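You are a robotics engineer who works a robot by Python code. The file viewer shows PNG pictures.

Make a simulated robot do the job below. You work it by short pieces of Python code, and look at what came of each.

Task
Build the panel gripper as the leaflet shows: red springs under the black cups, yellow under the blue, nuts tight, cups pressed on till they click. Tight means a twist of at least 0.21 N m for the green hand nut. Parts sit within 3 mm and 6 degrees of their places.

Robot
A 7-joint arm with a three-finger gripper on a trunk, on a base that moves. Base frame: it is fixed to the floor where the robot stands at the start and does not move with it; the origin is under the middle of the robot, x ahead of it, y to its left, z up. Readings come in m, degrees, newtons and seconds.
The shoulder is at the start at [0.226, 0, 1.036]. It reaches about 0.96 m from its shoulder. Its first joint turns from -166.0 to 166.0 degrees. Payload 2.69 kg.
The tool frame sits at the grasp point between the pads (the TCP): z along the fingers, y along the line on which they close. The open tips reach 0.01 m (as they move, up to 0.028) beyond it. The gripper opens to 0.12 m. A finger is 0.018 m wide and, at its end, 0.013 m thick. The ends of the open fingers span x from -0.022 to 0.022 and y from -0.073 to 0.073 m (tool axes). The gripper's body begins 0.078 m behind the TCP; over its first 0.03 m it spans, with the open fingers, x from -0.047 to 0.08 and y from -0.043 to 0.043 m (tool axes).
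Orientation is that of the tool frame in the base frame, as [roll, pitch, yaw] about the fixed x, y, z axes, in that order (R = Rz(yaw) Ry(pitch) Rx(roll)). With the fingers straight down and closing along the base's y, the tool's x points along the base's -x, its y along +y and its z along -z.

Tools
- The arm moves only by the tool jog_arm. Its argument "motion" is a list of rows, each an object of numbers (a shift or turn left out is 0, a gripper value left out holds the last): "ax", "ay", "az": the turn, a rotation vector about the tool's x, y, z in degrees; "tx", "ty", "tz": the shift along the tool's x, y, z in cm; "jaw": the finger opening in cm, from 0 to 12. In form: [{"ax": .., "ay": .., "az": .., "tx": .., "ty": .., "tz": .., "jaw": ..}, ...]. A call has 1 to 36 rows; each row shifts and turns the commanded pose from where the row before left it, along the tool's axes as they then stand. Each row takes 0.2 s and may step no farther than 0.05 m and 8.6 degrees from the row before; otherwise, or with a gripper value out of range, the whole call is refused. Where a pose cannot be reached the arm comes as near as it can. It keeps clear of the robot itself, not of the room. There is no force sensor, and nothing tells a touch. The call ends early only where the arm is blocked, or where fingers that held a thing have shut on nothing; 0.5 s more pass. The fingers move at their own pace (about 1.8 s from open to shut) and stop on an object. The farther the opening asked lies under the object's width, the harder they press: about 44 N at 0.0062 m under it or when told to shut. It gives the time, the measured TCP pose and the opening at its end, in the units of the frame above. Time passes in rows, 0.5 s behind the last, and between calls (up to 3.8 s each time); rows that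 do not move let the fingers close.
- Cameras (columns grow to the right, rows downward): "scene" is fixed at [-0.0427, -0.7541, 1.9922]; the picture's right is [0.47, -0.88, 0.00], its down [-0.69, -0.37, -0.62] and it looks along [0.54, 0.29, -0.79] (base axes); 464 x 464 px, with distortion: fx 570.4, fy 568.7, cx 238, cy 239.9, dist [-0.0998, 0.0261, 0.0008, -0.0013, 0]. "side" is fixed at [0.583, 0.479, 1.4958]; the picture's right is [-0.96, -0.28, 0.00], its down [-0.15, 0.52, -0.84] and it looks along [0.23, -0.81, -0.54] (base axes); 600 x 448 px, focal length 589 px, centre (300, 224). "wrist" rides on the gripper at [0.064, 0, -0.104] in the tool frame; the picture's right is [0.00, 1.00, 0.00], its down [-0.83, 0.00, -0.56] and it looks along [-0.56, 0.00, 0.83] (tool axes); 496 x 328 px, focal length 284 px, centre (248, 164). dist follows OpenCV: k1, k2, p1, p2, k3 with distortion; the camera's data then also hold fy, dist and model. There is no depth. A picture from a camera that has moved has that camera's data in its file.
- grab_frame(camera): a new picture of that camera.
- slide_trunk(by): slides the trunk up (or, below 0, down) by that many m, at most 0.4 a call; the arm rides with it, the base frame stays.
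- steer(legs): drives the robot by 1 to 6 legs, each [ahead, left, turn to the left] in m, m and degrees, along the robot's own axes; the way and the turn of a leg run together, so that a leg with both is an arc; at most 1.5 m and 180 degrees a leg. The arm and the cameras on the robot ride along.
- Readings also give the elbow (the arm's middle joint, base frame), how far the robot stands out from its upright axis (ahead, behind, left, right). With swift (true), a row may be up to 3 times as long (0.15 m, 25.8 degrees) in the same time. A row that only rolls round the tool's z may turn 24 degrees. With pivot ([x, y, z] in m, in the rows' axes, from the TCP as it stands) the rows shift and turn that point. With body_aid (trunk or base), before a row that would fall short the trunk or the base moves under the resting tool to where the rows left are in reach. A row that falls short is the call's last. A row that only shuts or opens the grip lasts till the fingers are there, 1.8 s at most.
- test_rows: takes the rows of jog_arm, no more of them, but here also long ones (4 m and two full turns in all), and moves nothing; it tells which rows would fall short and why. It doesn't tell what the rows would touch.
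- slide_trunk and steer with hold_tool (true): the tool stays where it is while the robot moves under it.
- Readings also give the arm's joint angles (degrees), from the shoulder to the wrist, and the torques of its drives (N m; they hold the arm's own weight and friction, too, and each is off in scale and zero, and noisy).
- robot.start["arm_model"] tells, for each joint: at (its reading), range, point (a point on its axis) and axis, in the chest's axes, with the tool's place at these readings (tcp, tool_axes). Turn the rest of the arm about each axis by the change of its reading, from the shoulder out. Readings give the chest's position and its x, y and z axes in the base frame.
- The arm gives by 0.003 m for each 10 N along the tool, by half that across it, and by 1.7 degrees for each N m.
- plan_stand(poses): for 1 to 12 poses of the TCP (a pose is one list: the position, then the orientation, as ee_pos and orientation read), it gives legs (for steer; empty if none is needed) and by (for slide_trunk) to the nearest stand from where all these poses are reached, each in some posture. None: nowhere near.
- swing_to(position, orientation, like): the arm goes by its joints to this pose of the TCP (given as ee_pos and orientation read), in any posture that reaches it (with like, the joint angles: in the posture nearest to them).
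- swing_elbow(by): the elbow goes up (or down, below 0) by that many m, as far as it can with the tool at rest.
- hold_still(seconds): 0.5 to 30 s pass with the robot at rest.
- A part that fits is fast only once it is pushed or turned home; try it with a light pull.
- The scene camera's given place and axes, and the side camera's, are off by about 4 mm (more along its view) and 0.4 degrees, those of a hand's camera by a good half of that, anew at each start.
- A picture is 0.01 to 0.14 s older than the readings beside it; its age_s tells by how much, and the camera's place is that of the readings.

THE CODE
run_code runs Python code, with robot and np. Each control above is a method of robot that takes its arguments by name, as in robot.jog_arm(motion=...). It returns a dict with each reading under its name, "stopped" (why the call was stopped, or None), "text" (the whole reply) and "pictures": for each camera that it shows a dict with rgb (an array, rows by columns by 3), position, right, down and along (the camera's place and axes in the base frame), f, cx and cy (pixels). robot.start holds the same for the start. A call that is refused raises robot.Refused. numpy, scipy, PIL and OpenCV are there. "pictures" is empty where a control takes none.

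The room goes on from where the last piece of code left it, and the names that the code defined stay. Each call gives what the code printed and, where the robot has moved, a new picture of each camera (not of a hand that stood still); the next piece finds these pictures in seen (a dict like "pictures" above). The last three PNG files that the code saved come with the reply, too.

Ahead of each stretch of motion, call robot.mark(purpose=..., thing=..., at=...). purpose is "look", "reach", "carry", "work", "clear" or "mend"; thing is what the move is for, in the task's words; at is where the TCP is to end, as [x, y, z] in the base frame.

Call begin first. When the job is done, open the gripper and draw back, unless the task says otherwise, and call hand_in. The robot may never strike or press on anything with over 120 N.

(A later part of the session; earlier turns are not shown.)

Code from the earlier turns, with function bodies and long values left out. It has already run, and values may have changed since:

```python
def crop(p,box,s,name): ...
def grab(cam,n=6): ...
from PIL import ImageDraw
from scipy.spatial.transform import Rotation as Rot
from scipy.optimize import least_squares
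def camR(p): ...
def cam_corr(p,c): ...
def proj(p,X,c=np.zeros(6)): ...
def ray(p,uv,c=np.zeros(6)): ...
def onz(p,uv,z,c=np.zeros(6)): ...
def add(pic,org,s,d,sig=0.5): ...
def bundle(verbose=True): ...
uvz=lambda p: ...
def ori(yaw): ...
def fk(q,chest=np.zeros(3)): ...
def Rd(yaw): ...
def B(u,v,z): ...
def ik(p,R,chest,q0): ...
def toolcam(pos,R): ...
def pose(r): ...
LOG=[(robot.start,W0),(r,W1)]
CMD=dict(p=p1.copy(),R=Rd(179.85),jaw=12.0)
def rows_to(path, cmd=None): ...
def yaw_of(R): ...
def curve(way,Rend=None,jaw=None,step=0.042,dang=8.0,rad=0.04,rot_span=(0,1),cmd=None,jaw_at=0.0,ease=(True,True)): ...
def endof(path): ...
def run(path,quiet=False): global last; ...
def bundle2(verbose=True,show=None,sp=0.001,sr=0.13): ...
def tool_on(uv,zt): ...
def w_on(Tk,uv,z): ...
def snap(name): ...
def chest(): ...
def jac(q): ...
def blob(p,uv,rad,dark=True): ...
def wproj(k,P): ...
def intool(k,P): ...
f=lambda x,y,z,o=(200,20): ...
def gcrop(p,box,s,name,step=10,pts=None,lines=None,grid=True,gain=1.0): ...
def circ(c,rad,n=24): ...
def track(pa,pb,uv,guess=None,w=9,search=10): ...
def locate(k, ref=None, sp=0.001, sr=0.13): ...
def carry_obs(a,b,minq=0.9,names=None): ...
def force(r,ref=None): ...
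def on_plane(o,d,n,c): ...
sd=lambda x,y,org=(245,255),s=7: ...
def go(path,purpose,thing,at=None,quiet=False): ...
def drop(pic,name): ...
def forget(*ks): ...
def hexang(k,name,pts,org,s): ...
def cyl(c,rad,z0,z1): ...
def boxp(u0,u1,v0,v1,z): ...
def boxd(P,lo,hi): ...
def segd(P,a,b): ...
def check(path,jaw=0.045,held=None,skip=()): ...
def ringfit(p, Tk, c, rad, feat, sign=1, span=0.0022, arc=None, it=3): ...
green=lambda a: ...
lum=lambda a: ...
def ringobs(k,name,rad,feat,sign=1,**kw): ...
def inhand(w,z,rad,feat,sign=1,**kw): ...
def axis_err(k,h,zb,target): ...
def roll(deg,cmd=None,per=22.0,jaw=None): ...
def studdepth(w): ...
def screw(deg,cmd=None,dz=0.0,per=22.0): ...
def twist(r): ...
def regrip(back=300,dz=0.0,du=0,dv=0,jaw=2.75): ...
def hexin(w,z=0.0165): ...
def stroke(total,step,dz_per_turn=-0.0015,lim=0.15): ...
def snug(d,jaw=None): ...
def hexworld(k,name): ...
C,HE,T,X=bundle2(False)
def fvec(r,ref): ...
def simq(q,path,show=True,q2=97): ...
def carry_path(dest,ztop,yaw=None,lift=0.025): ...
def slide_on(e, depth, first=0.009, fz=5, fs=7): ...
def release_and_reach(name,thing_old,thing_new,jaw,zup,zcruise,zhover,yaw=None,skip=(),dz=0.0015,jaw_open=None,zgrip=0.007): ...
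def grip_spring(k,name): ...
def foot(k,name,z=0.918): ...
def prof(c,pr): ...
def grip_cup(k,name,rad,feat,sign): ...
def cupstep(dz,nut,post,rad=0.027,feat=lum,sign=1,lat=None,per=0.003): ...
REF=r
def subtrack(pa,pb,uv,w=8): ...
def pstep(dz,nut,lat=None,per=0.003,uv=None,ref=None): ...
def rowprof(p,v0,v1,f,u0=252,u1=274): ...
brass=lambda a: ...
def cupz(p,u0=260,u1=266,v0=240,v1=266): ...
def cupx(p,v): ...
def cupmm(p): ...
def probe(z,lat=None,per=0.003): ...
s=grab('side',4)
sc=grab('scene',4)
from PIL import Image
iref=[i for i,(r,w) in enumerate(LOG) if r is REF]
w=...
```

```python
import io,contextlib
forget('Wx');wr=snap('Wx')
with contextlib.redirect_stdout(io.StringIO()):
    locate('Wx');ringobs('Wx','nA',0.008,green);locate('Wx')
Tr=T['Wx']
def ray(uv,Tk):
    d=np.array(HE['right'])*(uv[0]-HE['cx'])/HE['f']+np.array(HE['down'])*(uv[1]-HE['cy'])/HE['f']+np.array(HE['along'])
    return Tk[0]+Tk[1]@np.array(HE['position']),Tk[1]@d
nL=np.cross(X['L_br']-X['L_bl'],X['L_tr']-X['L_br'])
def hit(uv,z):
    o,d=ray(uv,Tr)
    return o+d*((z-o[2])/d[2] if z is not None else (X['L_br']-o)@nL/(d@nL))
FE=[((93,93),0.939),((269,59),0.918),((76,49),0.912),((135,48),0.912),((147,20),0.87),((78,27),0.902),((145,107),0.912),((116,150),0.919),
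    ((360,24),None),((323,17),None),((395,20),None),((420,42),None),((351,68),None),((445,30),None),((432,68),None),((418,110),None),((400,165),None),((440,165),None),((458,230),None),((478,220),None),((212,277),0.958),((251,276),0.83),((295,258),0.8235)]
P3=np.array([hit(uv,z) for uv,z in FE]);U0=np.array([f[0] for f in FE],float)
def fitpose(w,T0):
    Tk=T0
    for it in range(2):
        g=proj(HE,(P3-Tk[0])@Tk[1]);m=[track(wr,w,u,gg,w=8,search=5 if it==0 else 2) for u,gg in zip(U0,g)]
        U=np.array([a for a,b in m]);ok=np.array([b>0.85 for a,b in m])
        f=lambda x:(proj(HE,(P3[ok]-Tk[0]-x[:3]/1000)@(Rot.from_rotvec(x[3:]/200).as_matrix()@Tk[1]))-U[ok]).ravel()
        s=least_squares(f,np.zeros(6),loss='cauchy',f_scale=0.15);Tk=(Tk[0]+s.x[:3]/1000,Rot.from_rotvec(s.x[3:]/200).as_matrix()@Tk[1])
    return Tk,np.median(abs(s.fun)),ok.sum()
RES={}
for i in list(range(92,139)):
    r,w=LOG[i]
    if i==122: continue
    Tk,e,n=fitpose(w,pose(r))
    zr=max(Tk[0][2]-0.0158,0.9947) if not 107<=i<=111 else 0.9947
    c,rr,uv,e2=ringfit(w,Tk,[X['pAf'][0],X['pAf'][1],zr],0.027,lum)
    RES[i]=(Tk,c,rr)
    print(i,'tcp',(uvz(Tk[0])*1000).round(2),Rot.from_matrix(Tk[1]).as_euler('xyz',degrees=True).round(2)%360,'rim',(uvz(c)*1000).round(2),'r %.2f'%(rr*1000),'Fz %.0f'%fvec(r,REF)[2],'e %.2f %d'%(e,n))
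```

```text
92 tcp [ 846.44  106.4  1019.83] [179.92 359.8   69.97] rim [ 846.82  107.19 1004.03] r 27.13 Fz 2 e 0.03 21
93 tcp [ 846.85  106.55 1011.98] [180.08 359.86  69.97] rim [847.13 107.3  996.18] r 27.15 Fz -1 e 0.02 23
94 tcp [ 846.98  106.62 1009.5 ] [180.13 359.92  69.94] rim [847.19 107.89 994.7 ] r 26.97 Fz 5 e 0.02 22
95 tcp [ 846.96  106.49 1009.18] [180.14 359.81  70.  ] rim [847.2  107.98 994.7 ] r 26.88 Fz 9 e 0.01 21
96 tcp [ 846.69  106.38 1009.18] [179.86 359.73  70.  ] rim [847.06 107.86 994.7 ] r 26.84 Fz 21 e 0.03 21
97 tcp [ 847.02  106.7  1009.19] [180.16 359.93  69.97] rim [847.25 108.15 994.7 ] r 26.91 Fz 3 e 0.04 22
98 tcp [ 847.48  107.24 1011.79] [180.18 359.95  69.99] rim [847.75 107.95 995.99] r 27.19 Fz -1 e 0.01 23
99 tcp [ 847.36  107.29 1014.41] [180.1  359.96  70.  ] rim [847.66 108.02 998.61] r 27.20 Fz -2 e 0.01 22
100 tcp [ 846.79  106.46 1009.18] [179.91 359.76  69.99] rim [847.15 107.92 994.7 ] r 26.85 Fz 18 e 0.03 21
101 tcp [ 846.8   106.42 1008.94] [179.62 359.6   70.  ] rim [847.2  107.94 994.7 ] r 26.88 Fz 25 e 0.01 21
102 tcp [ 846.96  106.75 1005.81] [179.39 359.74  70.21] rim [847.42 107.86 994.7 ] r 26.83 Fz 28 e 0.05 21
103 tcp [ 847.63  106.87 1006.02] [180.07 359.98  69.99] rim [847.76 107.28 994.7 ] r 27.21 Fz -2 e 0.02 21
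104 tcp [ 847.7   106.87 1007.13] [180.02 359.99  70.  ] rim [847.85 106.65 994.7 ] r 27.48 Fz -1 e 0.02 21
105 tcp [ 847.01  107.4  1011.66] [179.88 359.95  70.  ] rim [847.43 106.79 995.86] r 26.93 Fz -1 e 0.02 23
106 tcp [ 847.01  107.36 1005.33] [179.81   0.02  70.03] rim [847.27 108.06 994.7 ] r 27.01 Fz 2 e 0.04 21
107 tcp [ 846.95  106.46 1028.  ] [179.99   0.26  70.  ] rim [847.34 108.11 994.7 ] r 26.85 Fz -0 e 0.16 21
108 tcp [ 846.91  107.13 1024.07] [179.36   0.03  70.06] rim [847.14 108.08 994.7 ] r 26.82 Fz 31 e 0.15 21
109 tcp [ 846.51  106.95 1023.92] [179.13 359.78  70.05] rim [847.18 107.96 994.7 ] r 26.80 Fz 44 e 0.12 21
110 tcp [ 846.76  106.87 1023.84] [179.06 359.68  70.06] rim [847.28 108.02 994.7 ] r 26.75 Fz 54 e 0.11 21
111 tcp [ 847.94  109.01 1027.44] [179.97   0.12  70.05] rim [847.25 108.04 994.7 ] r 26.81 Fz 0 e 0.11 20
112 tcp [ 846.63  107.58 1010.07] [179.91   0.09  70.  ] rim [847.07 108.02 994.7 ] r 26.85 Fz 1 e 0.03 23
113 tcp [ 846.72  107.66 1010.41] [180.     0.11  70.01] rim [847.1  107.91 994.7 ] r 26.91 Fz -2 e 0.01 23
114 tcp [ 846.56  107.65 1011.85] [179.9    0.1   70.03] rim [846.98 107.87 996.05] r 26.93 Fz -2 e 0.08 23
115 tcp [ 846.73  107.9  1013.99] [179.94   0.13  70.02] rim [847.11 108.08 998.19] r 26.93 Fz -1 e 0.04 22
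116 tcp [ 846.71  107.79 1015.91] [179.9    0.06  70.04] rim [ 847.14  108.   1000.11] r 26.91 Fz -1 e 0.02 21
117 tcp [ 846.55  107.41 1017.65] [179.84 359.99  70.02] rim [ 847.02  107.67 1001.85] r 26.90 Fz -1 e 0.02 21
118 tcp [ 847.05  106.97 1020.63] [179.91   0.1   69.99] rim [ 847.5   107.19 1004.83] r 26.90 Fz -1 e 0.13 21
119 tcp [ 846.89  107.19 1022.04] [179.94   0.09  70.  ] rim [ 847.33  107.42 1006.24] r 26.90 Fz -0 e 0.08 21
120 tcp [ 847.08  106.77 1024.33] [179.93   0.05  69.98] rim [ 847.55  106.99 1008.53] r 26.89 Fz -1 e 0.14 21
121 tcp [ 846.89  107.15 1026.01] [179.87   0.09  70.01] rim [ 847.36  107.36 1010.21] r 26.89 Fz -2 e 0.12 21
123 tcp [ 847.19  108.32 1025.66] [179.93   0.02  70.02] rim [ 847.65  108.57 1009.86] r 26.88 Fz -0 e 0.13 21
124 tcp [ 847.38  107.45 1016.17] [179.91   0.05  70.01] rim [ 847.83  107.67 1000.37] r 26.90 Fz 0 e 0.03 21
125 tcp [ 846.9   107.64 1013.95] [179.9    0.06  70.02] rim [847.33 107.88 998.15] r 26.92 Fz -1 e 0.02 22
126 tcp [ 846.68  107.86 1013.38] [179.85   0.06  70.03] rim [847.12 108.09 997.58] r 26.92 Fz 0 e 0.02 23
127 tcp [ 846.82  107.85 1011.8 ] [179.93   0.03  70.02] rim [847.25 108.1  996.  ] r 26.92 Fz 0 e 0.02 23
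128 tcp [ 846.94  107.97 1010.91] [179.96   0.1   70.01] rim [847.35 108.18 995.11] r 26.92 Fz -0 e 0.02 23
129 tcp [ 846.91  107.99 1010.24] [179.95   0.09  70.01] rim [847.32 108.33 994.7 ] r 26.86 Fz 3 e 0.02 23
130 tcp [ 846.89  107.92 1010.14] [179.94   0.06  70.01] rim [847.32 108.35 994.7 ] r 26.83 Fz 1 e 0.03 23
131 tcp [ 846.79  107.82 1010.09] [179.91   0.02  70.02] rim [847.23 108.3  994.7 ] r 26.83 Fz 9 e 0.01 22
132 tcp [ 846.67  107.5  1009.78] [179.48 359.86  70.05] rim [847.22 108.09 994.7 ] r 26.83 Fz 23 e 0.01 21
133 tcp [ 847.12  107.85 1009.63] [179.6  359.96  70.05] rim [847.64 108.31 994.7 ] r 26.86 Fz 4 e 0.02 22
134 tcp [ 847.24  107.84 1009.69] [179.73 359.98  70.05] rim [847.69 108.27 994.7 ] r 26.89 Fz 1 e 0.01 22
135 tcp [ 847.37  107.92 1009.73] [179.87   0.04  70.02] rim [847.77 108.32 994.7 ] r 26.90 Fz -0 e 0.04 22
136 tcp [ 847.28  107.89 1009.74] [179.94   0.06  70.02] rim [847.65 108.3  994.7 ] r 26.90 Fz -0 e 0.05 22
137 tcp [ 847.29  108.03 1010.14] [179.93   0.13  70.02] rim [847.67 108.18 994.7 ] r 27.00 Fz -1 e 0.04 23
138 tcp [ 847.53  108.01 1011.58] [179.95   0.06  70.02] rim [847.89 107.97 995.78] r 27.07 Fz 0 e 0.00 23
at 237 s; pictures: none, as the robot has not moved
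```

```python
names=['D11','D30','D45','D46','D50','D51','D52','D53','Da','Db','Dc','De','Df','Dg','Dh']
box=(243,218,285,302);s_=7
W_=(box[2]-box[0])*s_;H_=(box[3]-box[1])*s_
for fn,nm in [('a.png',names[:5]),('b.png',names[5:10]),('c.png',names[10:])]:
    im=Image.new('RGB',(W_*5,H_))
    for j,n in enumerate(nm):
        a=(255*(globals()[n]['rgb']/255.)**(1/1.3)).astype(np.uint8)
        t=Image.fromarray(a).crop(box).resize((W_,H_),Image.LANCZOS);d=ImageDraw.Draw(t);d.text((4,4),n,fill=(255,0,255))
        for v in range(220,302,10): d.line([(0,(v-box[1])*s_),(10,(v-box[1])*s_)],fill=(255,0,255));d.text((12,(v-box[1])*s_-4),str(v),fill=(255,0,255))
        im.paste(t,(j*W_,0))
    im.save(fn)
```

```text
at 237 s; pictures: a.png, b.png, c.png
```

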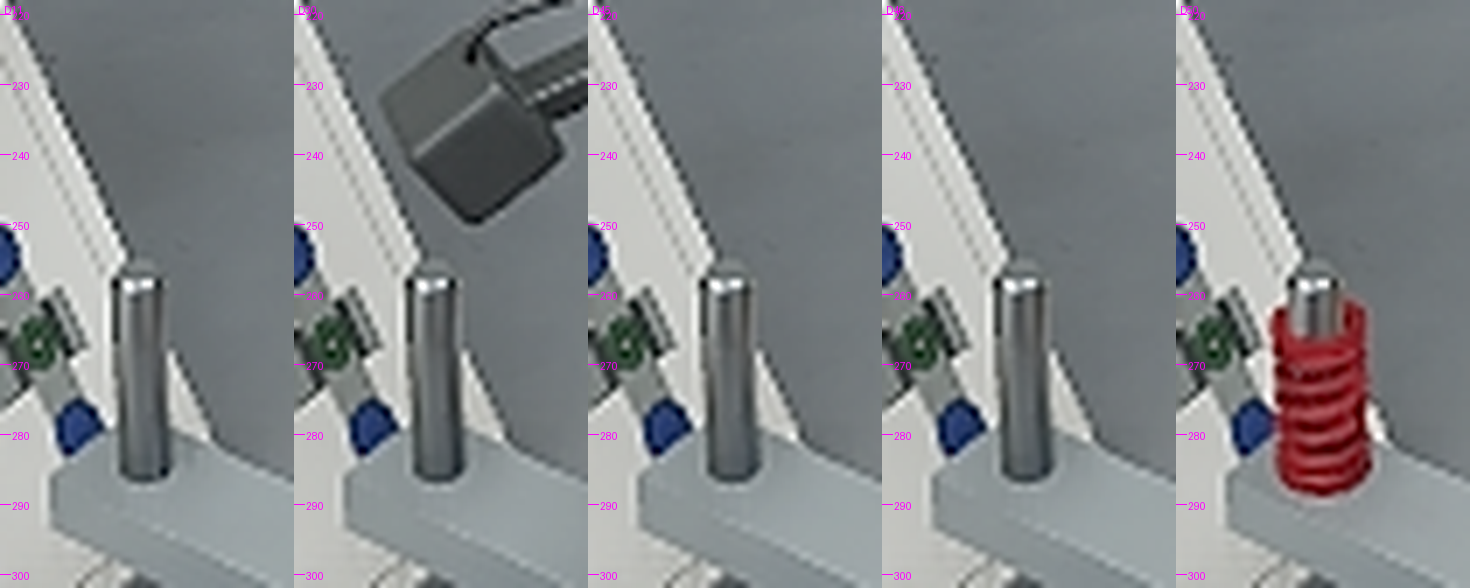

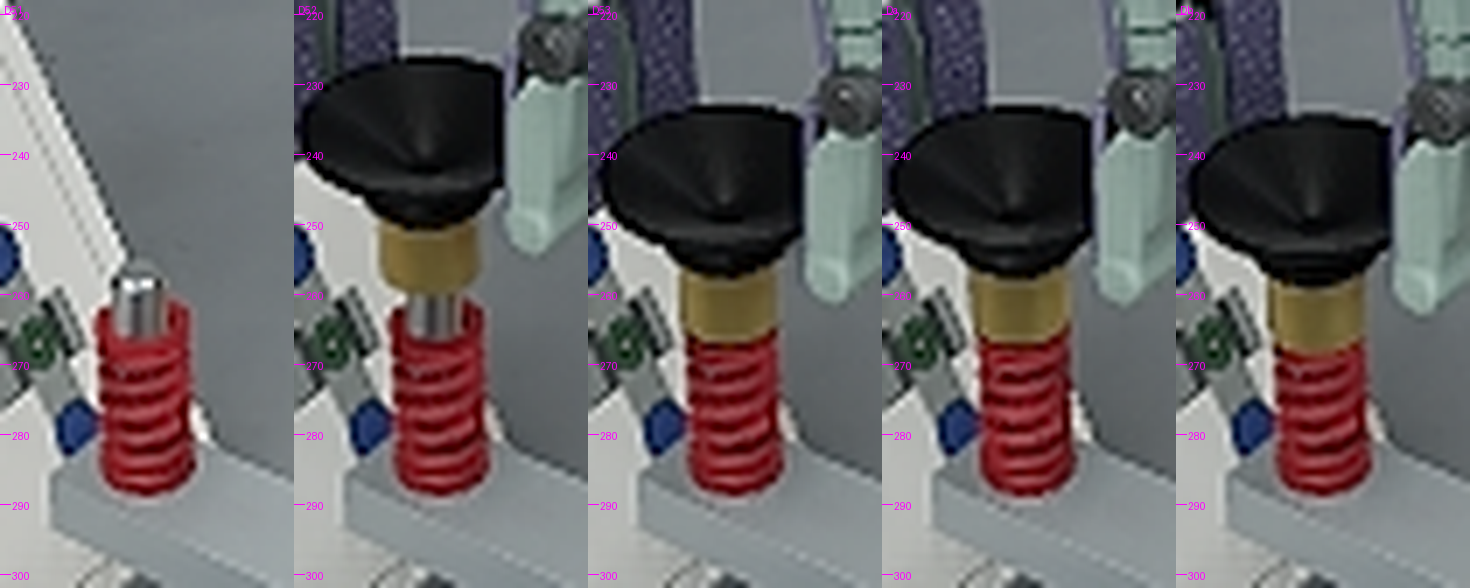

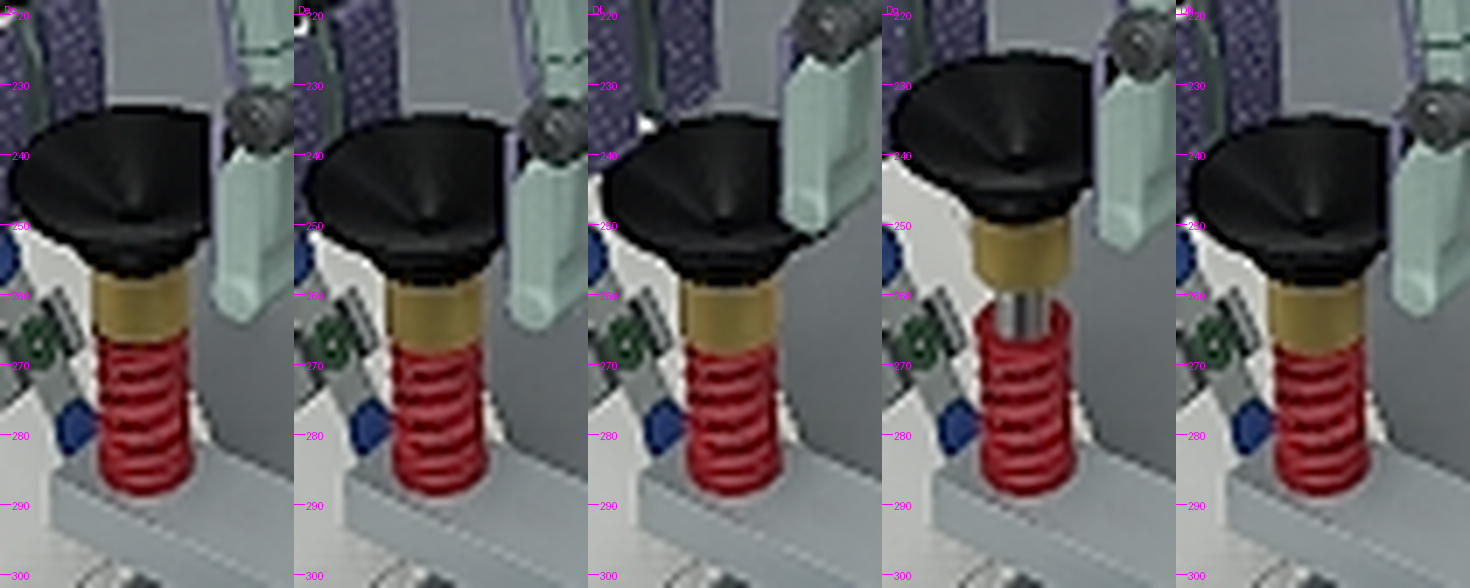

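```python
SL={}
def cupstate():
    r,w=LOG[-1];w=grab('wrist',4);d=grab('side',8);SL[len(LOG)-1]=(d,w,CMD['p'].copy())
    Tk,e,n=fitpose(w,pose(r));c,rr,uv,e2=ringfit(w,Tk,[X['pAf'][0],X['pAf'][1],0.9947],0.027,lum)
    F=fvec(r,REF)
    print(len(LOG)-1,'cmd %.4f'%CMD['p'][2],'tcp',(uvz(Tk[0])*1000).round(2),'rim',(uvz(c)*1000).round(2)[:2],'r %.2f'%(rr*1000),'side',[float(x) for x in cupmm(d)],'F',uvz(F).round(1),'tw %.2f'%twist(r),'open',r['opening'])
    return F
a=CMD['p'].copy();R=CMD['R']
up=curve([[a[0],a[1],1.078]],step=0.025)
path=up+[up[-1]]*2+curve([[a[0],a[1],1.028]],step=0.025,cmd=endof(up))
path+=[(np.r_[a[:2],z],R,None) for z in (1.023,1.018,1.014,1.011,1.0085)]
print(robot.test_rows(motion=rows_to(path))['text'])
r=go(path,'mend','black cup: lift it clear and set it home again',quiet=True);cupstate()
```

```text
every row is in reach
139 cmd 1.0085 tcp [ 846.94  107.33 1009.64] rim [847.39 107.83] r 26.85 side [0.04, -0.31] F [0.4 0.3 5.3] tw 0.04 open 0.0526
at 240 s; pictures: scene, wrist, side
```

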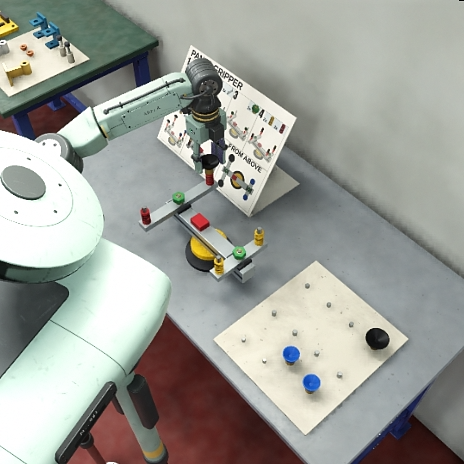

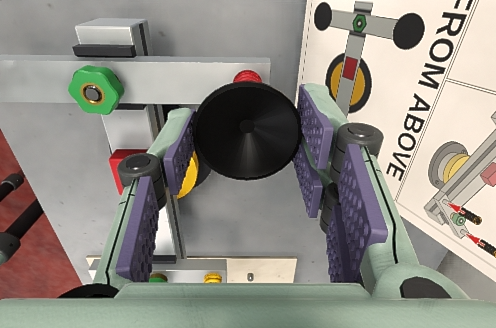

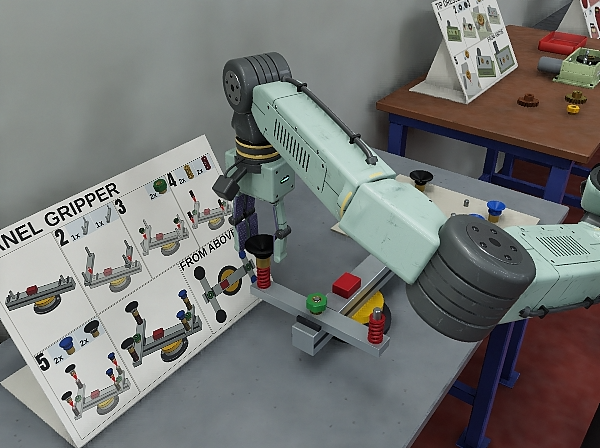

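```python
a=CMD['p'].copy();R=CMD['R'];Z=lambda z,j=None:(np.r_[a[:2],z],R,j)
path=[Z(1.0098),Z(1.0098,6.4),Z(1.018),Z(1.027),Z(1.030),Z(1.030,4.0)]
r=go(path,'work','black cup: press it on with the fingertips',at=np.r_[a[:2],1.024],quiet=True);REF=r;cupstate()
r=run([Z(z) for z in (1.026,1.022,1.018,1.014)],quiet=True);cupstate()
r=run([Z(z) for z in (1.010,1.006,1.002)],quiet=True);cupstate()
```

```text
140 cmd 1.0300 tcp [ 846.34  107.94 1029.55] rim [847.23 107.93] r 26.81 side [0.01, -0.2] F [ 0.  0. -0.] tw 0.04 open 0.0399
141 cmd 1.0140 tcp [ 844.28  107.2  1024.25] rim [848.03 107.59] r 26.80 side [0.09, 0.1] F [-3.5  1.9 21.9] tw -0.01 open 0.0324
142 cmd 1.0020 tcp [ 843.33  107.06 1022.89] rim [848.01 107.58] r 26.92 side [0.11, 0.07] F [-5.9  3.1 45.1] tw -0.02 open 0.0406
at 245 s; pictures: scene, wrist, side
```

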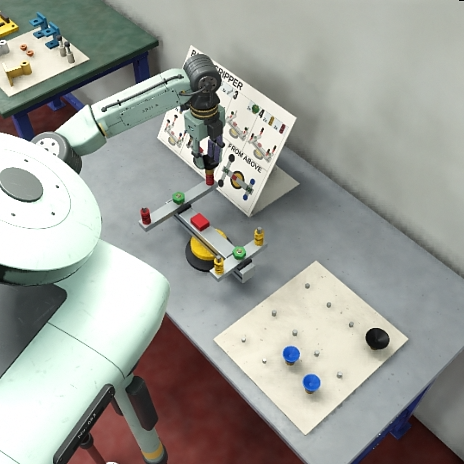

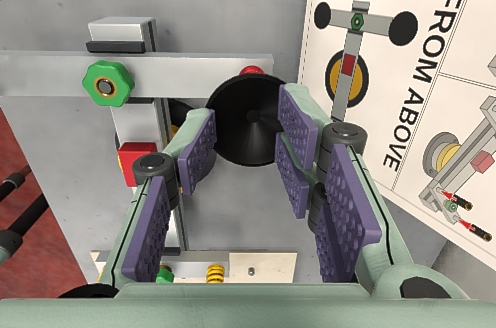

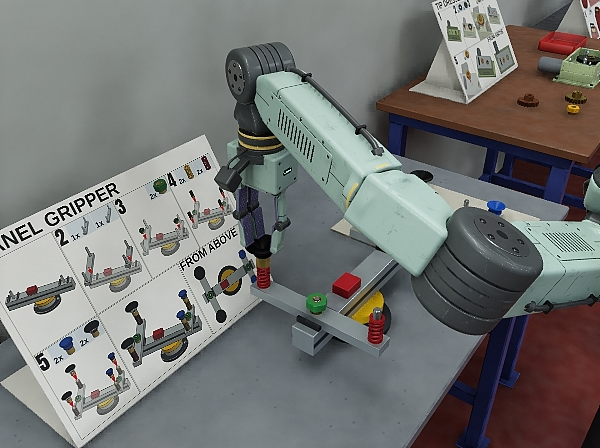

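```python
def strip(pics,box,s_,fn,gain=1.4,labels=None):
    W_=(box[2]-box[0])*s_;H_=(box[3]-box[1])*s_
    im=Image.new('RGB',(W_*len(pics),H_))
    for j,p in enumerate(pics):
        a=(255*(p['rgb']/255.)**(1/gain)).astype(np.uint8)
        t=Image.fromarray(a).crop(box).resize((W_,H_),Image.LANCZOS);d=ImageDraw.Draw(t)
        if labels: d.text((4,4),str(labels[j]),fill=(255,0,255))
        im.paste(t,(j*W_,0))
    im.save(fn)
strip([SL[i][0] for i in (140,141,142)],(228,205,295,300),7,'a.png',labels=(140,141,142))
strip([SL[i][1] for i in (140,141,142)],(170,55,330,215),3,'b.png',gain=1.9,labels=(140,141,142))
for i in (140,141,142): print(LOG[i][0]['text'])
```

```text
clock: 242.1
ee_pos: [0.8307, -0.1942, 1.0299]
orientation: [179.8, 0.1, 70.0]
opening: 0.0399
joint angles: [-58.0, 108.7, 73.2, 93.0, -110.2, -104.6, 69.3]
joint torques: [1.16, 16.2, -9.01, -2.59, 0.11, -0.11, -0.07]
elbow: [0.548, 0.0015, 1.1622]
joints allow a turn about the tool's z of: [100.0, -240.0]
trunk travel left (down, up): [-0.613, 0.0]
robot x, y, heading: [0.1118, -0.2636, 0.1]
stands out: [0.769, 0.306, 0.339, 0.306]
chest position: [0.2394, -0.2622, 1.0357]
chest axes: [[1.0, -0.0025, 0.0], [0.0025, 1.0, 0.0], [0.0, 0.0, 1.0]]
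clock: 243.9
ee_pos: [0.8276, -0.1939, 1.0247]
orientation: [-179.8, -0.2, 70.1]
opening: 0.0324
joint angles: [-57.8, 108.0, 73.5, 93.6, -109.6, -104.7, 68.9]
joint torques: [2.82, 9.28, -1.68, -0.09, -0.02, 0.96, -0.12]
elbow: [0.5497, 0.0051, 1.1569]
joints allow a turn about the tool's z of: [100.0, -240.0]
trunk travel left (down, up): [-0.613, 0.0]
robot x, y, heading: [0.1117, -0.2635, 0.1]
stands out: [0.767, 0.306, 0.34, 0.306]
chest position: [0.2361, -0.2623, 1.0371]
chest axes: [[1.0, -0.0023, 0.0022], [0.0023, 1.0, -0.0002], [-0.0022, 0.0002, 1.0]]
clock: 245.2
ee_pos: [0.8275, -0.1955, 1.0238]
orientation: [179.5, -0.4, 70.2]
opening: 0.0406
joint angles: [-58.2, 108.0, 73.7, 94.2, -109.4, -103.9, 68.8]
joint torques: [3.52, 1.79, 6.06, 2.76, -0.16, 1.62, -0.13]
elbow: [0.5452, 0.0093, 1.1562]
joints allow a turn about the tool's z of: [100.0, -240.0]
trunk travel left (down, up): [-0.613, 0.0]
robot x, y, heading: [0.1118, -0.2635, 0.1]
stands out: [0.765, 0.306, 0.341, 0.306]
chest position: [0.2351, -0.2614, 1.0372]
chest axes: [[1.0, -0.0024, 0.004], [0.0024, 1.0, 0.0], [-0.004, 0.0, 1.0]]
at 245 s; pictures: a.png, b.png
```

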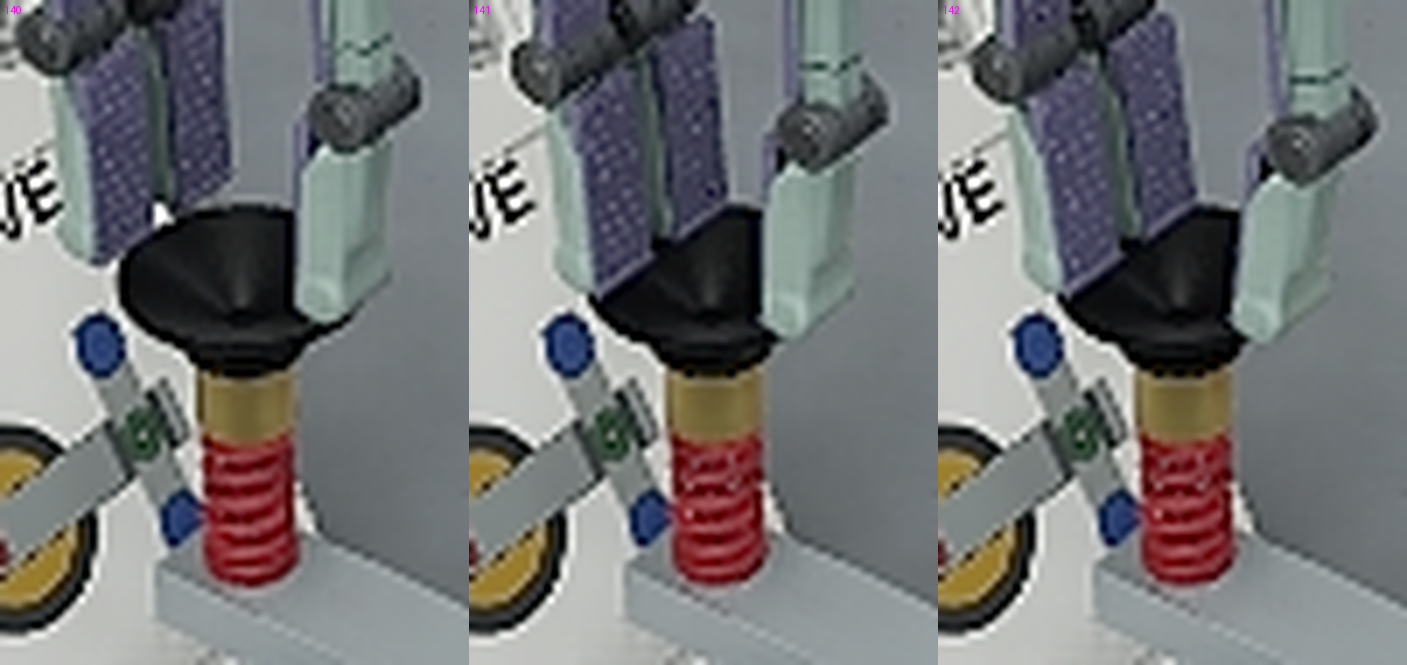

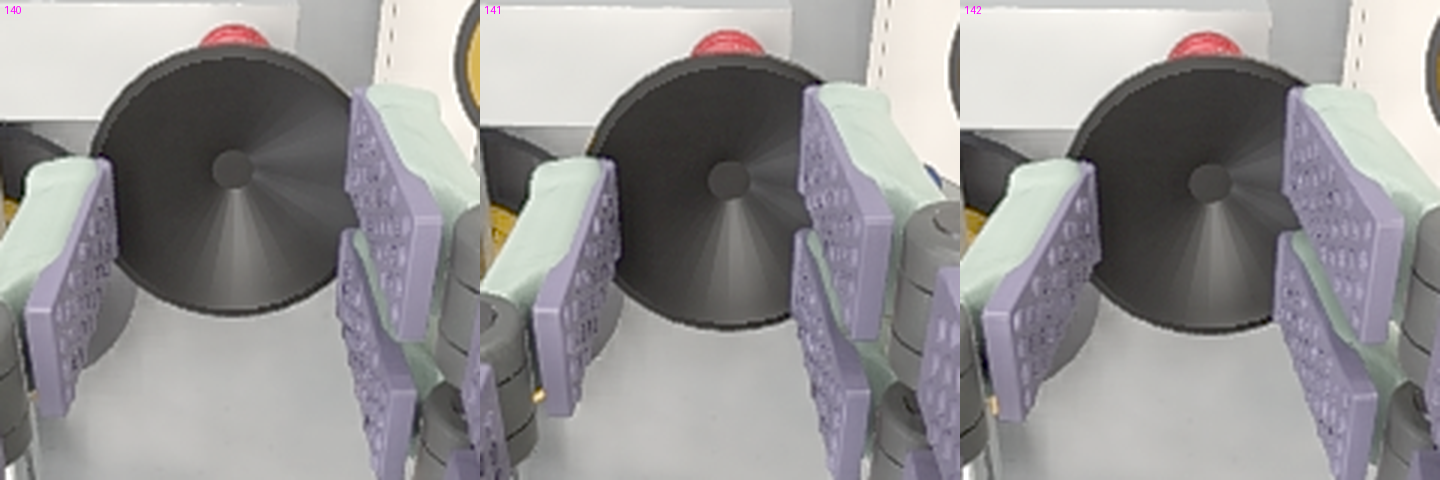

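```python
path=[Z(z) for z in (1.010,1.018,1.025,1.030)]+[Z(1.030,6.4)]
r=go(path,'work','black cup: ease off the press',quiet=True);cupstate()
D=grab('side',24)
# leaflet, straightened
o=X['L_br'];ex=(X['L_bl']-o);wid=np.linalg.norm(ex);ex/=wid;ey=X['L_tr']-o;ey-=ex*(ey@ex);hei=np.linalg.norm(ey);ey/=hei
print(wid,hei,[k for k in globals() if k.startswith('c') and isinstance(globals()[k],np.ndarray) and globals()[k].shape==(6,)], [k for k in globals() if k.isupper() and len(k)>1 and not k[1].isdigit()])
gcrop(D,(30,270,215,440),7,'a.png')
```

```text
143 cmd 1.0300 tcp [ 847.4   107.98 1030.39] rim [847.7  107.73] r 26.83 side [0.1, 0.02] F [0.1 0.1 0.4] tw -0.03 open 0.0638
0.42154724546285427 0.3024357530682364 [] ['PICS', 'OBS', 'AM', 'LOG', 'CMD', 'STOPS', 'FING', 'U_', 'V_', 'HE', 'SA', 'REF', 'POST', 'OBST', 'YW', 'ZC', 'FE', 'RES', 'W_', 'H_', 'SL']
at 247 s; pictures: scene, wrist, side, a.png
```

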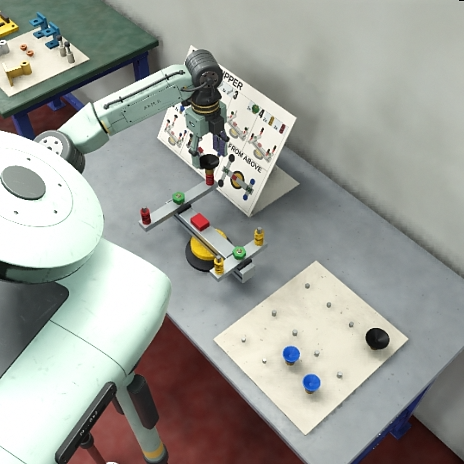

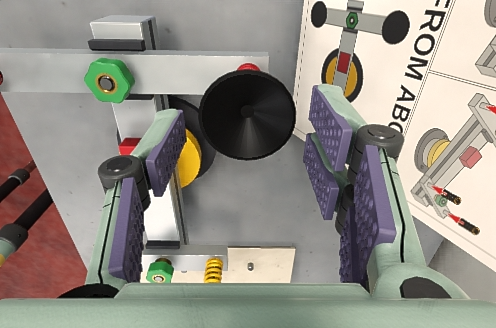

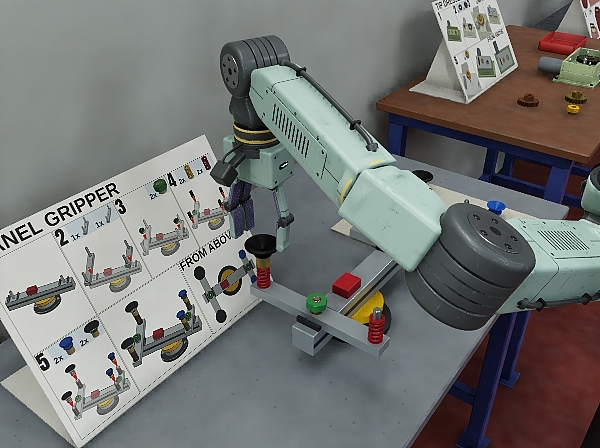

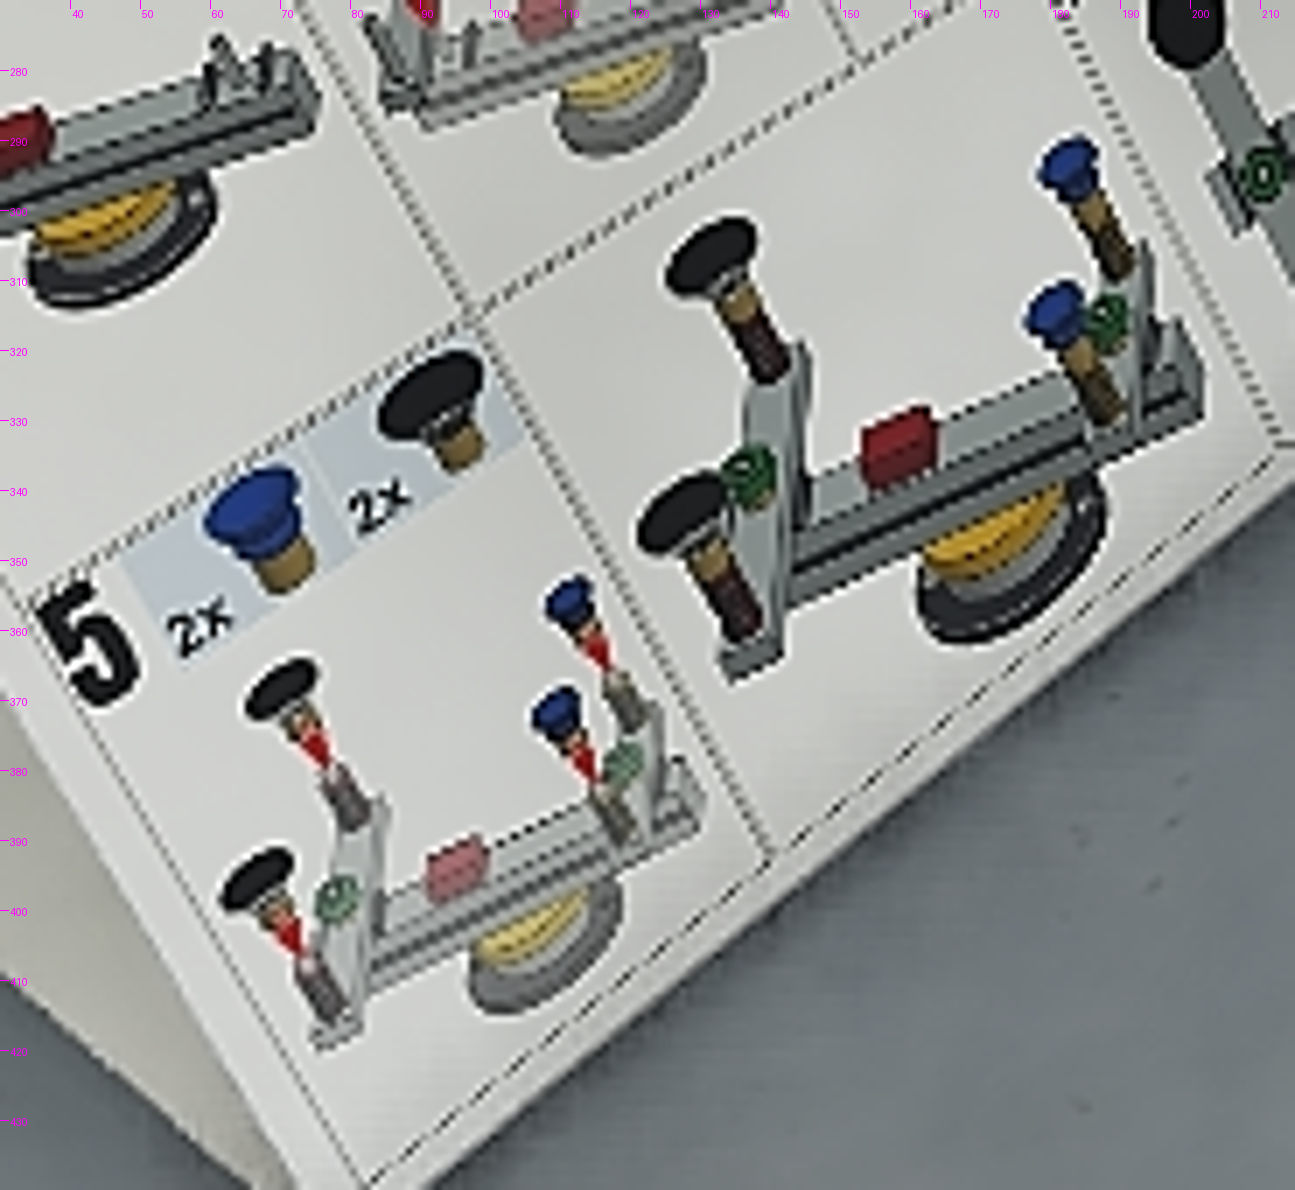

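```python
a=CMD['p']+B(-0.0001,-0.0004,0)-B(0,0,0);R=CMD['R']
path=[Z(1.022),Z(1.014),Z(1.0095),Z(1.0102),Z(1.0102,4.6)]
r=go(path,'work','black cup: check the click with a light pull',quiet=True);cupstate()
y0=yaw_of(R)
r=run([(CMD['p'],Rd(y0-1.2),None)],quiet=True);cupstate();print(r['orientation'],r['joint torques'],Rot.from_matrix(fitpose(SL[len(LOG)-1][1],pose(r))[0][1]).as_euler('xyz',degrees=True))
```

```text
144 cmd 1.0102 tcp [ 846.62  107.36 1009.76] rim [847.01 107.8 ] r 26.90 side [-0.04, -0.69] F [0.8 0.4 1.9] tw 0.01 open 0.0525
145 cmd 1.0102 tcp [ 846.57  107.35 1009.72] rim [846.95 107.8 ] r 26.86 side [-0.04, -0.43] F [0.8 0.  2.2] tw 0.04 open 0.0525
[-179.9, -0.1, 69.0] [1.21, 14.94, -8.58, -2.21, 0.06, -0.34, -0.07] [-179.8702   -0.1159   69.1718]
at 250 s; pictures: scene, wrist, side
```

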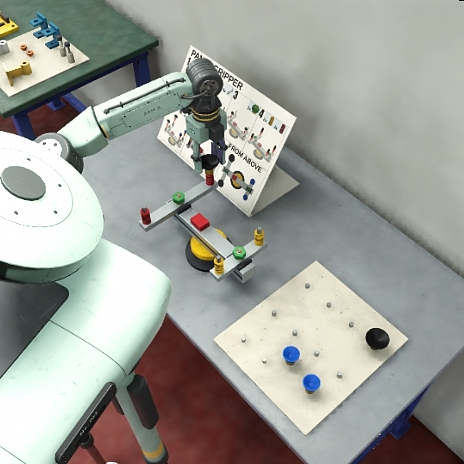

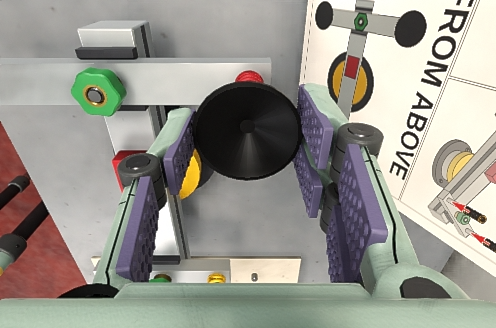

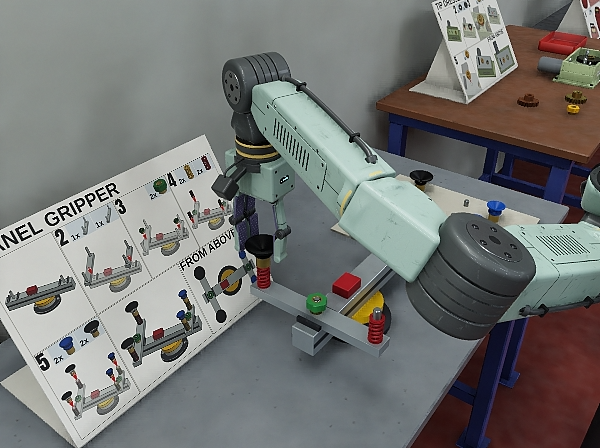

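```python
for i in range(0,92):
    r,w=LOG[i]
    print(i,r['clock'],'uvz',(uvz(np.array(r['ee_pos']))*1000).round(1),r['orientation'],'open',r['opening'],'tau',r['joint torques'],r['stopped'] or '')
```

```text
309 tau [1.19, 13.75, -8.92, -2.73, 0.12, -0.08, -0.15] 
25 47.4 uvz [747.9 108.6 961.5] [179.7, 0.0, -65.6] open 0.0309 tau [2.06, 11.05, -5.98, -1.95, 0.61, 0.97, -0.16] 
26 49.3 uvz [746.8 107.8 960.3] [179.8, -0.1, 174.0] open 0.0309 tau [-0.1, 12.32, -6.21, -3.07, 0.95, -0.87, -0.06] 
27 51.7 uvz [746.5 108.8 961. ] [179.8, 0.1, -25.9] open 0.0309 tau [1.11, 13.08, -7.34, -1.89, -0.04, -0.21, -0.11] 
28 56.5 uvz [747.8 108.8 959.9] [180.0, 0.0, -85.7] open 0.0314 tau [1.41, 12.9, -8.53, -3.63, 0.04, -0.1, -0.12] 
29 59.7 uvz [747.4 107.9 957.7] [179.9, 0.3, -25.8] open 0.0308 tau [2.49, 13.97, -9.41, -3.29, 0.62, 0.73, -0.11] 
30 64.1 uvz [747.8 108.3 957.7] [179.9, 0.1, -85.8] open 0.0313 tau [1.06, 12.59, -8.76, -3.26, -0.04, -0.14, -0.07] 
31 65.5 uvz [748.6 108.1 957.7] [180.0, 0.2, 174.0] open 0.0313 tau [-0.46, 14.22, -8.4, -2.65, 0.21, -0.88, -0.09] 
32 67.0 uvz [747.4 108.2 958.4] [179.9, 0.3, 74.0] open 0.0313 tau [0.3, 13.37, -8.12, -3.29, 0.71, -0.67, -0.09] 
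33 68.3 uvz [746.7 108.4 957. ] [-180.0, 0.1, -25.8] open 0.0313 tau [2.61, 13.48, -9.22, -2.34, -0.06, 0.42, -0.09] 
34 73.0 uvz [747.8 107.6 957.3] [-180.0, 0.0, -85.8] open 0.0307 tau [1.02, 13.52, -8.55, -3.33, 0.0, -0.21, -0.13] 
35 74.0 uvz [747.9 107.1 957.1] [180.0, 0.2, -136.0] open 0.0307 tau [0.59, 13.29, -8.34, -2.54, -0.33, -1.22, -0.08] 
36 75.1 uvz [747.8 106.4 956.4] [180.0, 0.4, 173.9] open 0.0307 tau [-0.06, 13.03, -7.87, -2.36, 0.27, -1.13, -0.01] 
37 76.0 uvz [747.4 106.4 956.2] [180.0, 0.2, 123.8] open 0.0307 tau [-0.22, 13.6, -8.16, -3.09, 0.9, -0.5, -0.07] 
38 77.0 uvz [747.3 107.3 956.3] [180.0, 0.2, 74.1] open 0.0307 tau [0.85, 14.01, -9.55, -3.47, 0.8, 0.01, -0.06] 
39 78.0 uvz [747.4 107.6 956.1] [-179.9, 0.0, 24.0] open 0.0307 tau [0.61, 13.26, -8.57, -3.05, 0.86, 0.23, -0.05] 
40 79.1 uvz [748.  107.7 954.8] [-180.0, 0.1, -25.7] open 0.0307 tau [0.74, 13.42, -8.13, -2.05, 0.08, -0.29, -0.14] 
41 83.3 uvz [747.3 108.4 954.5] [180.0, 0.1, -85.7] open 0.0313 tau [1.47, 12.95, -8.67, -3.31, 0.0, -0.26, -0.15] 
42 84.2 uvz [747.6 108.1 954.3] [180.0, 0.1, -125.9] open 0.031 tau [-0.02, 13.28, -8.86, -2.67, 0.25, -1.0, -0.03] 
43 84.9 uvz [748.4 107.  954.5] [-180.0, 0.1, -165.8] open 0.031 tau [-0.76, 13.82, -8.78, -2.96, 0.48, -0.92, -0.07] 
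44 85.8 uvz [748.1 106.7 954.3] [180.0, 0.0, 154.0] open 0.031 tau [-0.48, 13.85, -9.33, -3.74, 0.99, -0.83, -0.1] 
45 86.7 uvz [747.4 107.  952.5] [-180.0, 0.1, 114.3] open 0.031 tau [-0.66, 13.3, -8.3, -3.19, 1.09, -0.6, -0.09] 
46 87.5 uvz [747.  107.2 952.3] [180.0, 0.3, 74.3] open 0.031 tau [1.28, 13.6, -7.74, -2.49, 0.23, -0.5, -0.12] 
47 88.4 uvz [746.5 108.4 953.4] [179.8, 0.0, 34.7] open 0.031 tau [1.3, 13.34, -9.09, -2.8, 0.11, -0.31, 0.11] 
48 89.5 uvz [746.4 108.5 953.3] [179.7, 0.0, 27.3] open 0.031 tau [1.66, 14.08, -9.53, -2.02, 0.09, -0.29, 0.29] 
49 91.0 uvz [744.9 108.8 990.8] [179.8, -0.1, 26.2] open 0.0431 tau [0.75, 13.94, -8.67, -3.25, 0.01, -0.09, -0.06] 
50 95.9 uvz [ 787.3 -323.2  893. ] [-179.9, -0.1, -164.8] open 0.0431 tau [0.85, 13.19, -8.83, -2.73, 0.14, -0.09, -0.08] 
51 98.0 uvz [ 786.4 -322.1  862.9] [-179.9, 0.0, -164.9] open 0.0313 tau [0.98, 13.99, -9.25, -2.12, 0.02, -0.15, -0.12] 
52 101.3 uvz [ 746.8 -120.3  981.8] [179.9, -0.1, -109.8] open 0.0313 tau [1.17, 11.74, -8.15, -4.36, -0.04, -0.24, -0.09] 
53 102.4 uvz [ 747.7 -121.   972.8] [179.9, -0.1, -109.8] open 0.0313 tau [0.58, 11.62, -8.35, -4.1, -0.06, -0.29, -0.12] 
54 103.4 uvz [ 747.  -120.7  961.9] [179.9, -0.1, -109.8] open 0.0313 tau [1.99, 10.59, -6.61, -3.26, 0.07, 0.02, -0.11] 
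55 107.0 uvz [ 747.1 -121.4  961.6] [179.9, 0.0, -64.8] open 0.0313 tau [2.23, 12.72, -8.2, -3.7, 0.27, 0.45, -0.06] 
56 114.4 uvz [ 746.3 -120.5  958.9] [-179.9, 0.1, -64.8] open 0.0307 tau [1.25, 11.6, -7.18, -2.17, 0.04, -0.07, -0.14] 
57 121.7 uvz [ 746.4 -123.   958.4] [-180.0, 0.1, -65.0] open 0.0307 tau [2.78, 11.84, -8.62, -2.68, -0.26, 0.53, -0.08] 
58 128.7 uvz [ 748.1 -121.4  957.9] [-179.8, 0.1, -64.6] open 0.0307 tau [0.98, 11.61, -8.26, -2.63, 0.17, 0.18, -0.12] 
59 135.2 uvz [ 746.8 -121.1  955.4] [180.0, 0.2, 45.1] open 0.0307 tau [1.22, 11.64, -6.82, -3.06, -0.12, -0.03, -0.09] 
60 136.0 uvz [ 746.8 -121.   955.3] [-180.0, 0.0, 25.3] open 0.0307 tau [2.23, 10.74, -7.35, -3.24, 0.35, 0.45, -0.05] 
61 136.7 uvz [ 747.  -120.8  955.3] [-179.8, 0.1, 5.4] open 0.0307 tau [2.53, 11.17, -7.61, -3.26, 0.42, 0.49, 0.09] 
62 138.0 uvz [ 747.  -120.8  955.2] [-179.8, 0.0, -3.0] open 0.0307 tau [1.86, 11.57, -7.51, -3.0, 0.48, 0.27, 0.16] 
63 138.8 uvz [ 745.  -122.9  955.9] [-179.9, 0.3, -10.8] open 0.0307 tau [1.67, 10.88, -7.81, -2.45, 0.28, 0.26, 0.37] 
64 140.0 uvz [ 746.4 -122.3  990.8] [179.9, 0.1, -11.5] open 0.0407 tau [1.28, 11.86, -7.79, -3.91, 0.05, -0.2, -0.17] 
65 142.9 uvz [ 697.6 -252.   906.7] [-179.8, 0.0, 70.3] open 0.0356 tau [0.92, 10.58, -7.44, -2.84, 0.15, -0.1, -0.1] 
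66 145.0 uvz [ 696.6 -252.6  870.8] [180.0, 0.1, 70.0] open 0.0204 tau [1.1, 11.11, -7.58, -2.21, 0.09, -0.16, -0.14] 
67 147.8 uvz [ 686.6 -122.3 1022.2] [180.0, 0.0, 70.0] open 0.0204 tau [1.48, 10.38, -6.85, -5.37, 0.13, -0.16, -0.09] 
68 149.0 uvz [ 684.5 -123.4 1009.4] [180.0, 0.1, 70.0] open 0.0204 tau [1.08, 10.27, -6.59, -4.38, 0.12, -0.13, -0.16] 
69 150.2 uvz [ 684.5 -122.8  966.1] [179.9, 0.1, 70.0] open 0.0204 tau [1.03, 9.88, -5.45, -2.9, -0.04, -0.07, -0.07] 
70 151.4 uvz [ 685.9 -122.6 1013.5] [179.9, 0.1, 70.0] open 0.0343 tau [1.36, 10.75, -6.64, -4.55, 0.05, -0.29, -0.09] 
71 153.8 uvz [ 879.5 -261.2  903.8] [179.9, 0.0, 70.0] open 0.0343 tau [1.0, 15.61, -9.63, -2.01, 0.15, -0.16, -0.15] 
72 155.8 uvz [ 880.3 -257.3  870.5] [179.9, 0.0, 70.0] open 0.02 tau [1.2, 16.04, -9.62, -1.89, 0.13, -0.22, -0.16] 
73 158.9 uvz [ 809.1 -120.8 1022.9] [180.0, 0.0, 70.0] open 0.02 tau [1.57, 13.74, -8.63, -3.93, 0.1, -0.18, -0.13] 
74 160.0 uvz [ 808.2 -120.9 1009.9] [-179.9, 0.1, 70.0] open 0.02 tau [0.83, 13.08, -8.94, -4.19, 0.33, -0.13, -0.05] 
75 161.3 uvz [ 809.5 -121.2  965.4] [180.0, 0.1, 69.9] open 0.02 tau [0.52, 13.73, -8.42, -3.92, 0.74, -0.38, -0.1] 
76 162.5 uvz [ 809.4 -121.3 1011.8] [180.0, 0.1, 69.9] open 0.0362 tau [1.33, 13.52, -8.55, -3.68, 0.06, -0.23, -0.11] 
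77 164.8 uvz [ 646.2 -296.2  903. ] [-179.9, 0.0, 69.9] open 0.0362 tau [0.48, 9.96, -7.46, -2.76, 0.13, -0.14, -0.1] 
78 166.7 uvz [ 644.4 -293.7  871.7] [-179.9, 0.0, 70.0] open 0.0203 tau [1.16, 11.04, -7.34, -2.36, 0.06, -0.17, -0.11] 
79 170.9 uvz [ 648.   109.5 1021.8] [-179.9, 0.0, 69.9] open 0.0203 tau [1.03, 12.04, -7.98, -3.99, 0.11, -0.17, -0.18] 
80 172.1 uvz [ 646.3  107.7 1011.6] [179.9, -0.2, 70.0] open 0.0203 tau [1.18, 11.99, -7.14, -2.91, -0.44, -0.67, -0.13] 
81 173.4 uvz [646.9 109.7 963.6] [180.0, -0.1, 69.9] open 0.0203 tau [0.97, 11.99, -7.88, -3.4, -0.05, -0.54, -0.07] 
82 175.1 uvz [ 646.2  108.7 1013. ] [180.0, -0.1, 69.9] open 0.0357 tau [1.41, 12.4, -8.0, -4.25, -0.01, -0.19, -0.17] 
83 179.1 uvz [ 775.  -430.3  902.2] [180.0, -0.1, 70.0] open 0.0357 tau [0.95, 15.33, -9.94, -1.77, 0.09, -0.15, -0.1] 
84 181.4 uvz [ 772.1 -429.3  871.3] [180.0, -0.1, 69.9] open 0.02 tau [1.02, 15.44, -9.44, -1.86, 0.11, -0.21, -0.06] 
85 186.5 uvz [ 846.4  107.6 1023.1] [180.0, -0.1, 69.9] open 0.02 tau [0.92, 16.04, -9.48, -1.92, 0.03, -0.11, -0.13] 
86 187.7 uvz [ 845.6  107.9 1010.8] [180.0, -0.1, 69.9] open 0.02 tau [0.97, 16.41, -9.55, -1.81, 0.18, -0.1, -0.09] 
87 189.0 uvz [847.4 107.1 965.8] [179.8, -0.3, 70.0] open 0.02 tau [3.01, 12.69, -6.29, 0.26, -0.86, 0.24, -0.16] 
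88 190.4 uvz [ 848.3  105.5 1013.8] [-179.9, 0.2, 69.9] open 0.0359 tau [1.15, 15.77, -8.96, -2.1, 0.2, -0.17, -0.14] 
89 193.7 uvz [ 856.3 -321.   898.8] [-179.9, -0.1, 70.0] open 0.0685 tau [0.85, 15.38, -9.57, -2.36, 0.05, -0.19, -0.05] 
90 195.9 uvz [ 854.4 -321.5  875.7] [-179.9, -0.1, 70.0] open 0.0527 tau [1.14, 15.91, -9.64, -2.35, 0.08, -0.15, -0.07] 
91 200.3 uvz [ 847.5  107.1 1025.2] [-179.9, -0.2, 69.9] open 0.0527 tau [0.68, 16.35, -9.58, -2.68, 0.11, -0.29, -0.16]
at 250 s; pictures: none, as the robot has not moved
```

```python
a=CMD['p'].copy();R=CMD['R']
r=run([Z(1.0118)],quiet=True);cupstate()
r=run([Z(1.0130)],quiet=True);cupstate()
```

```text
146 cmd 1.0118 tcp [ 846.6   107.35 1009.96] rim [847.   107.67] r 26.94 side [0.03, -0.38] F [ 0.5  0.2 -2. ] tw 0.04 open 0.0525
147 cmd 1.0130 tcp [ 846.83  107.22 1011.52] rim [847.25 106.69] r 27.26 side [1.68, -0.07] F [-0.9  0.7 -1.7] tw -0.03 open 0.0525
at 251 s; pictures: scene, wrist, side
```

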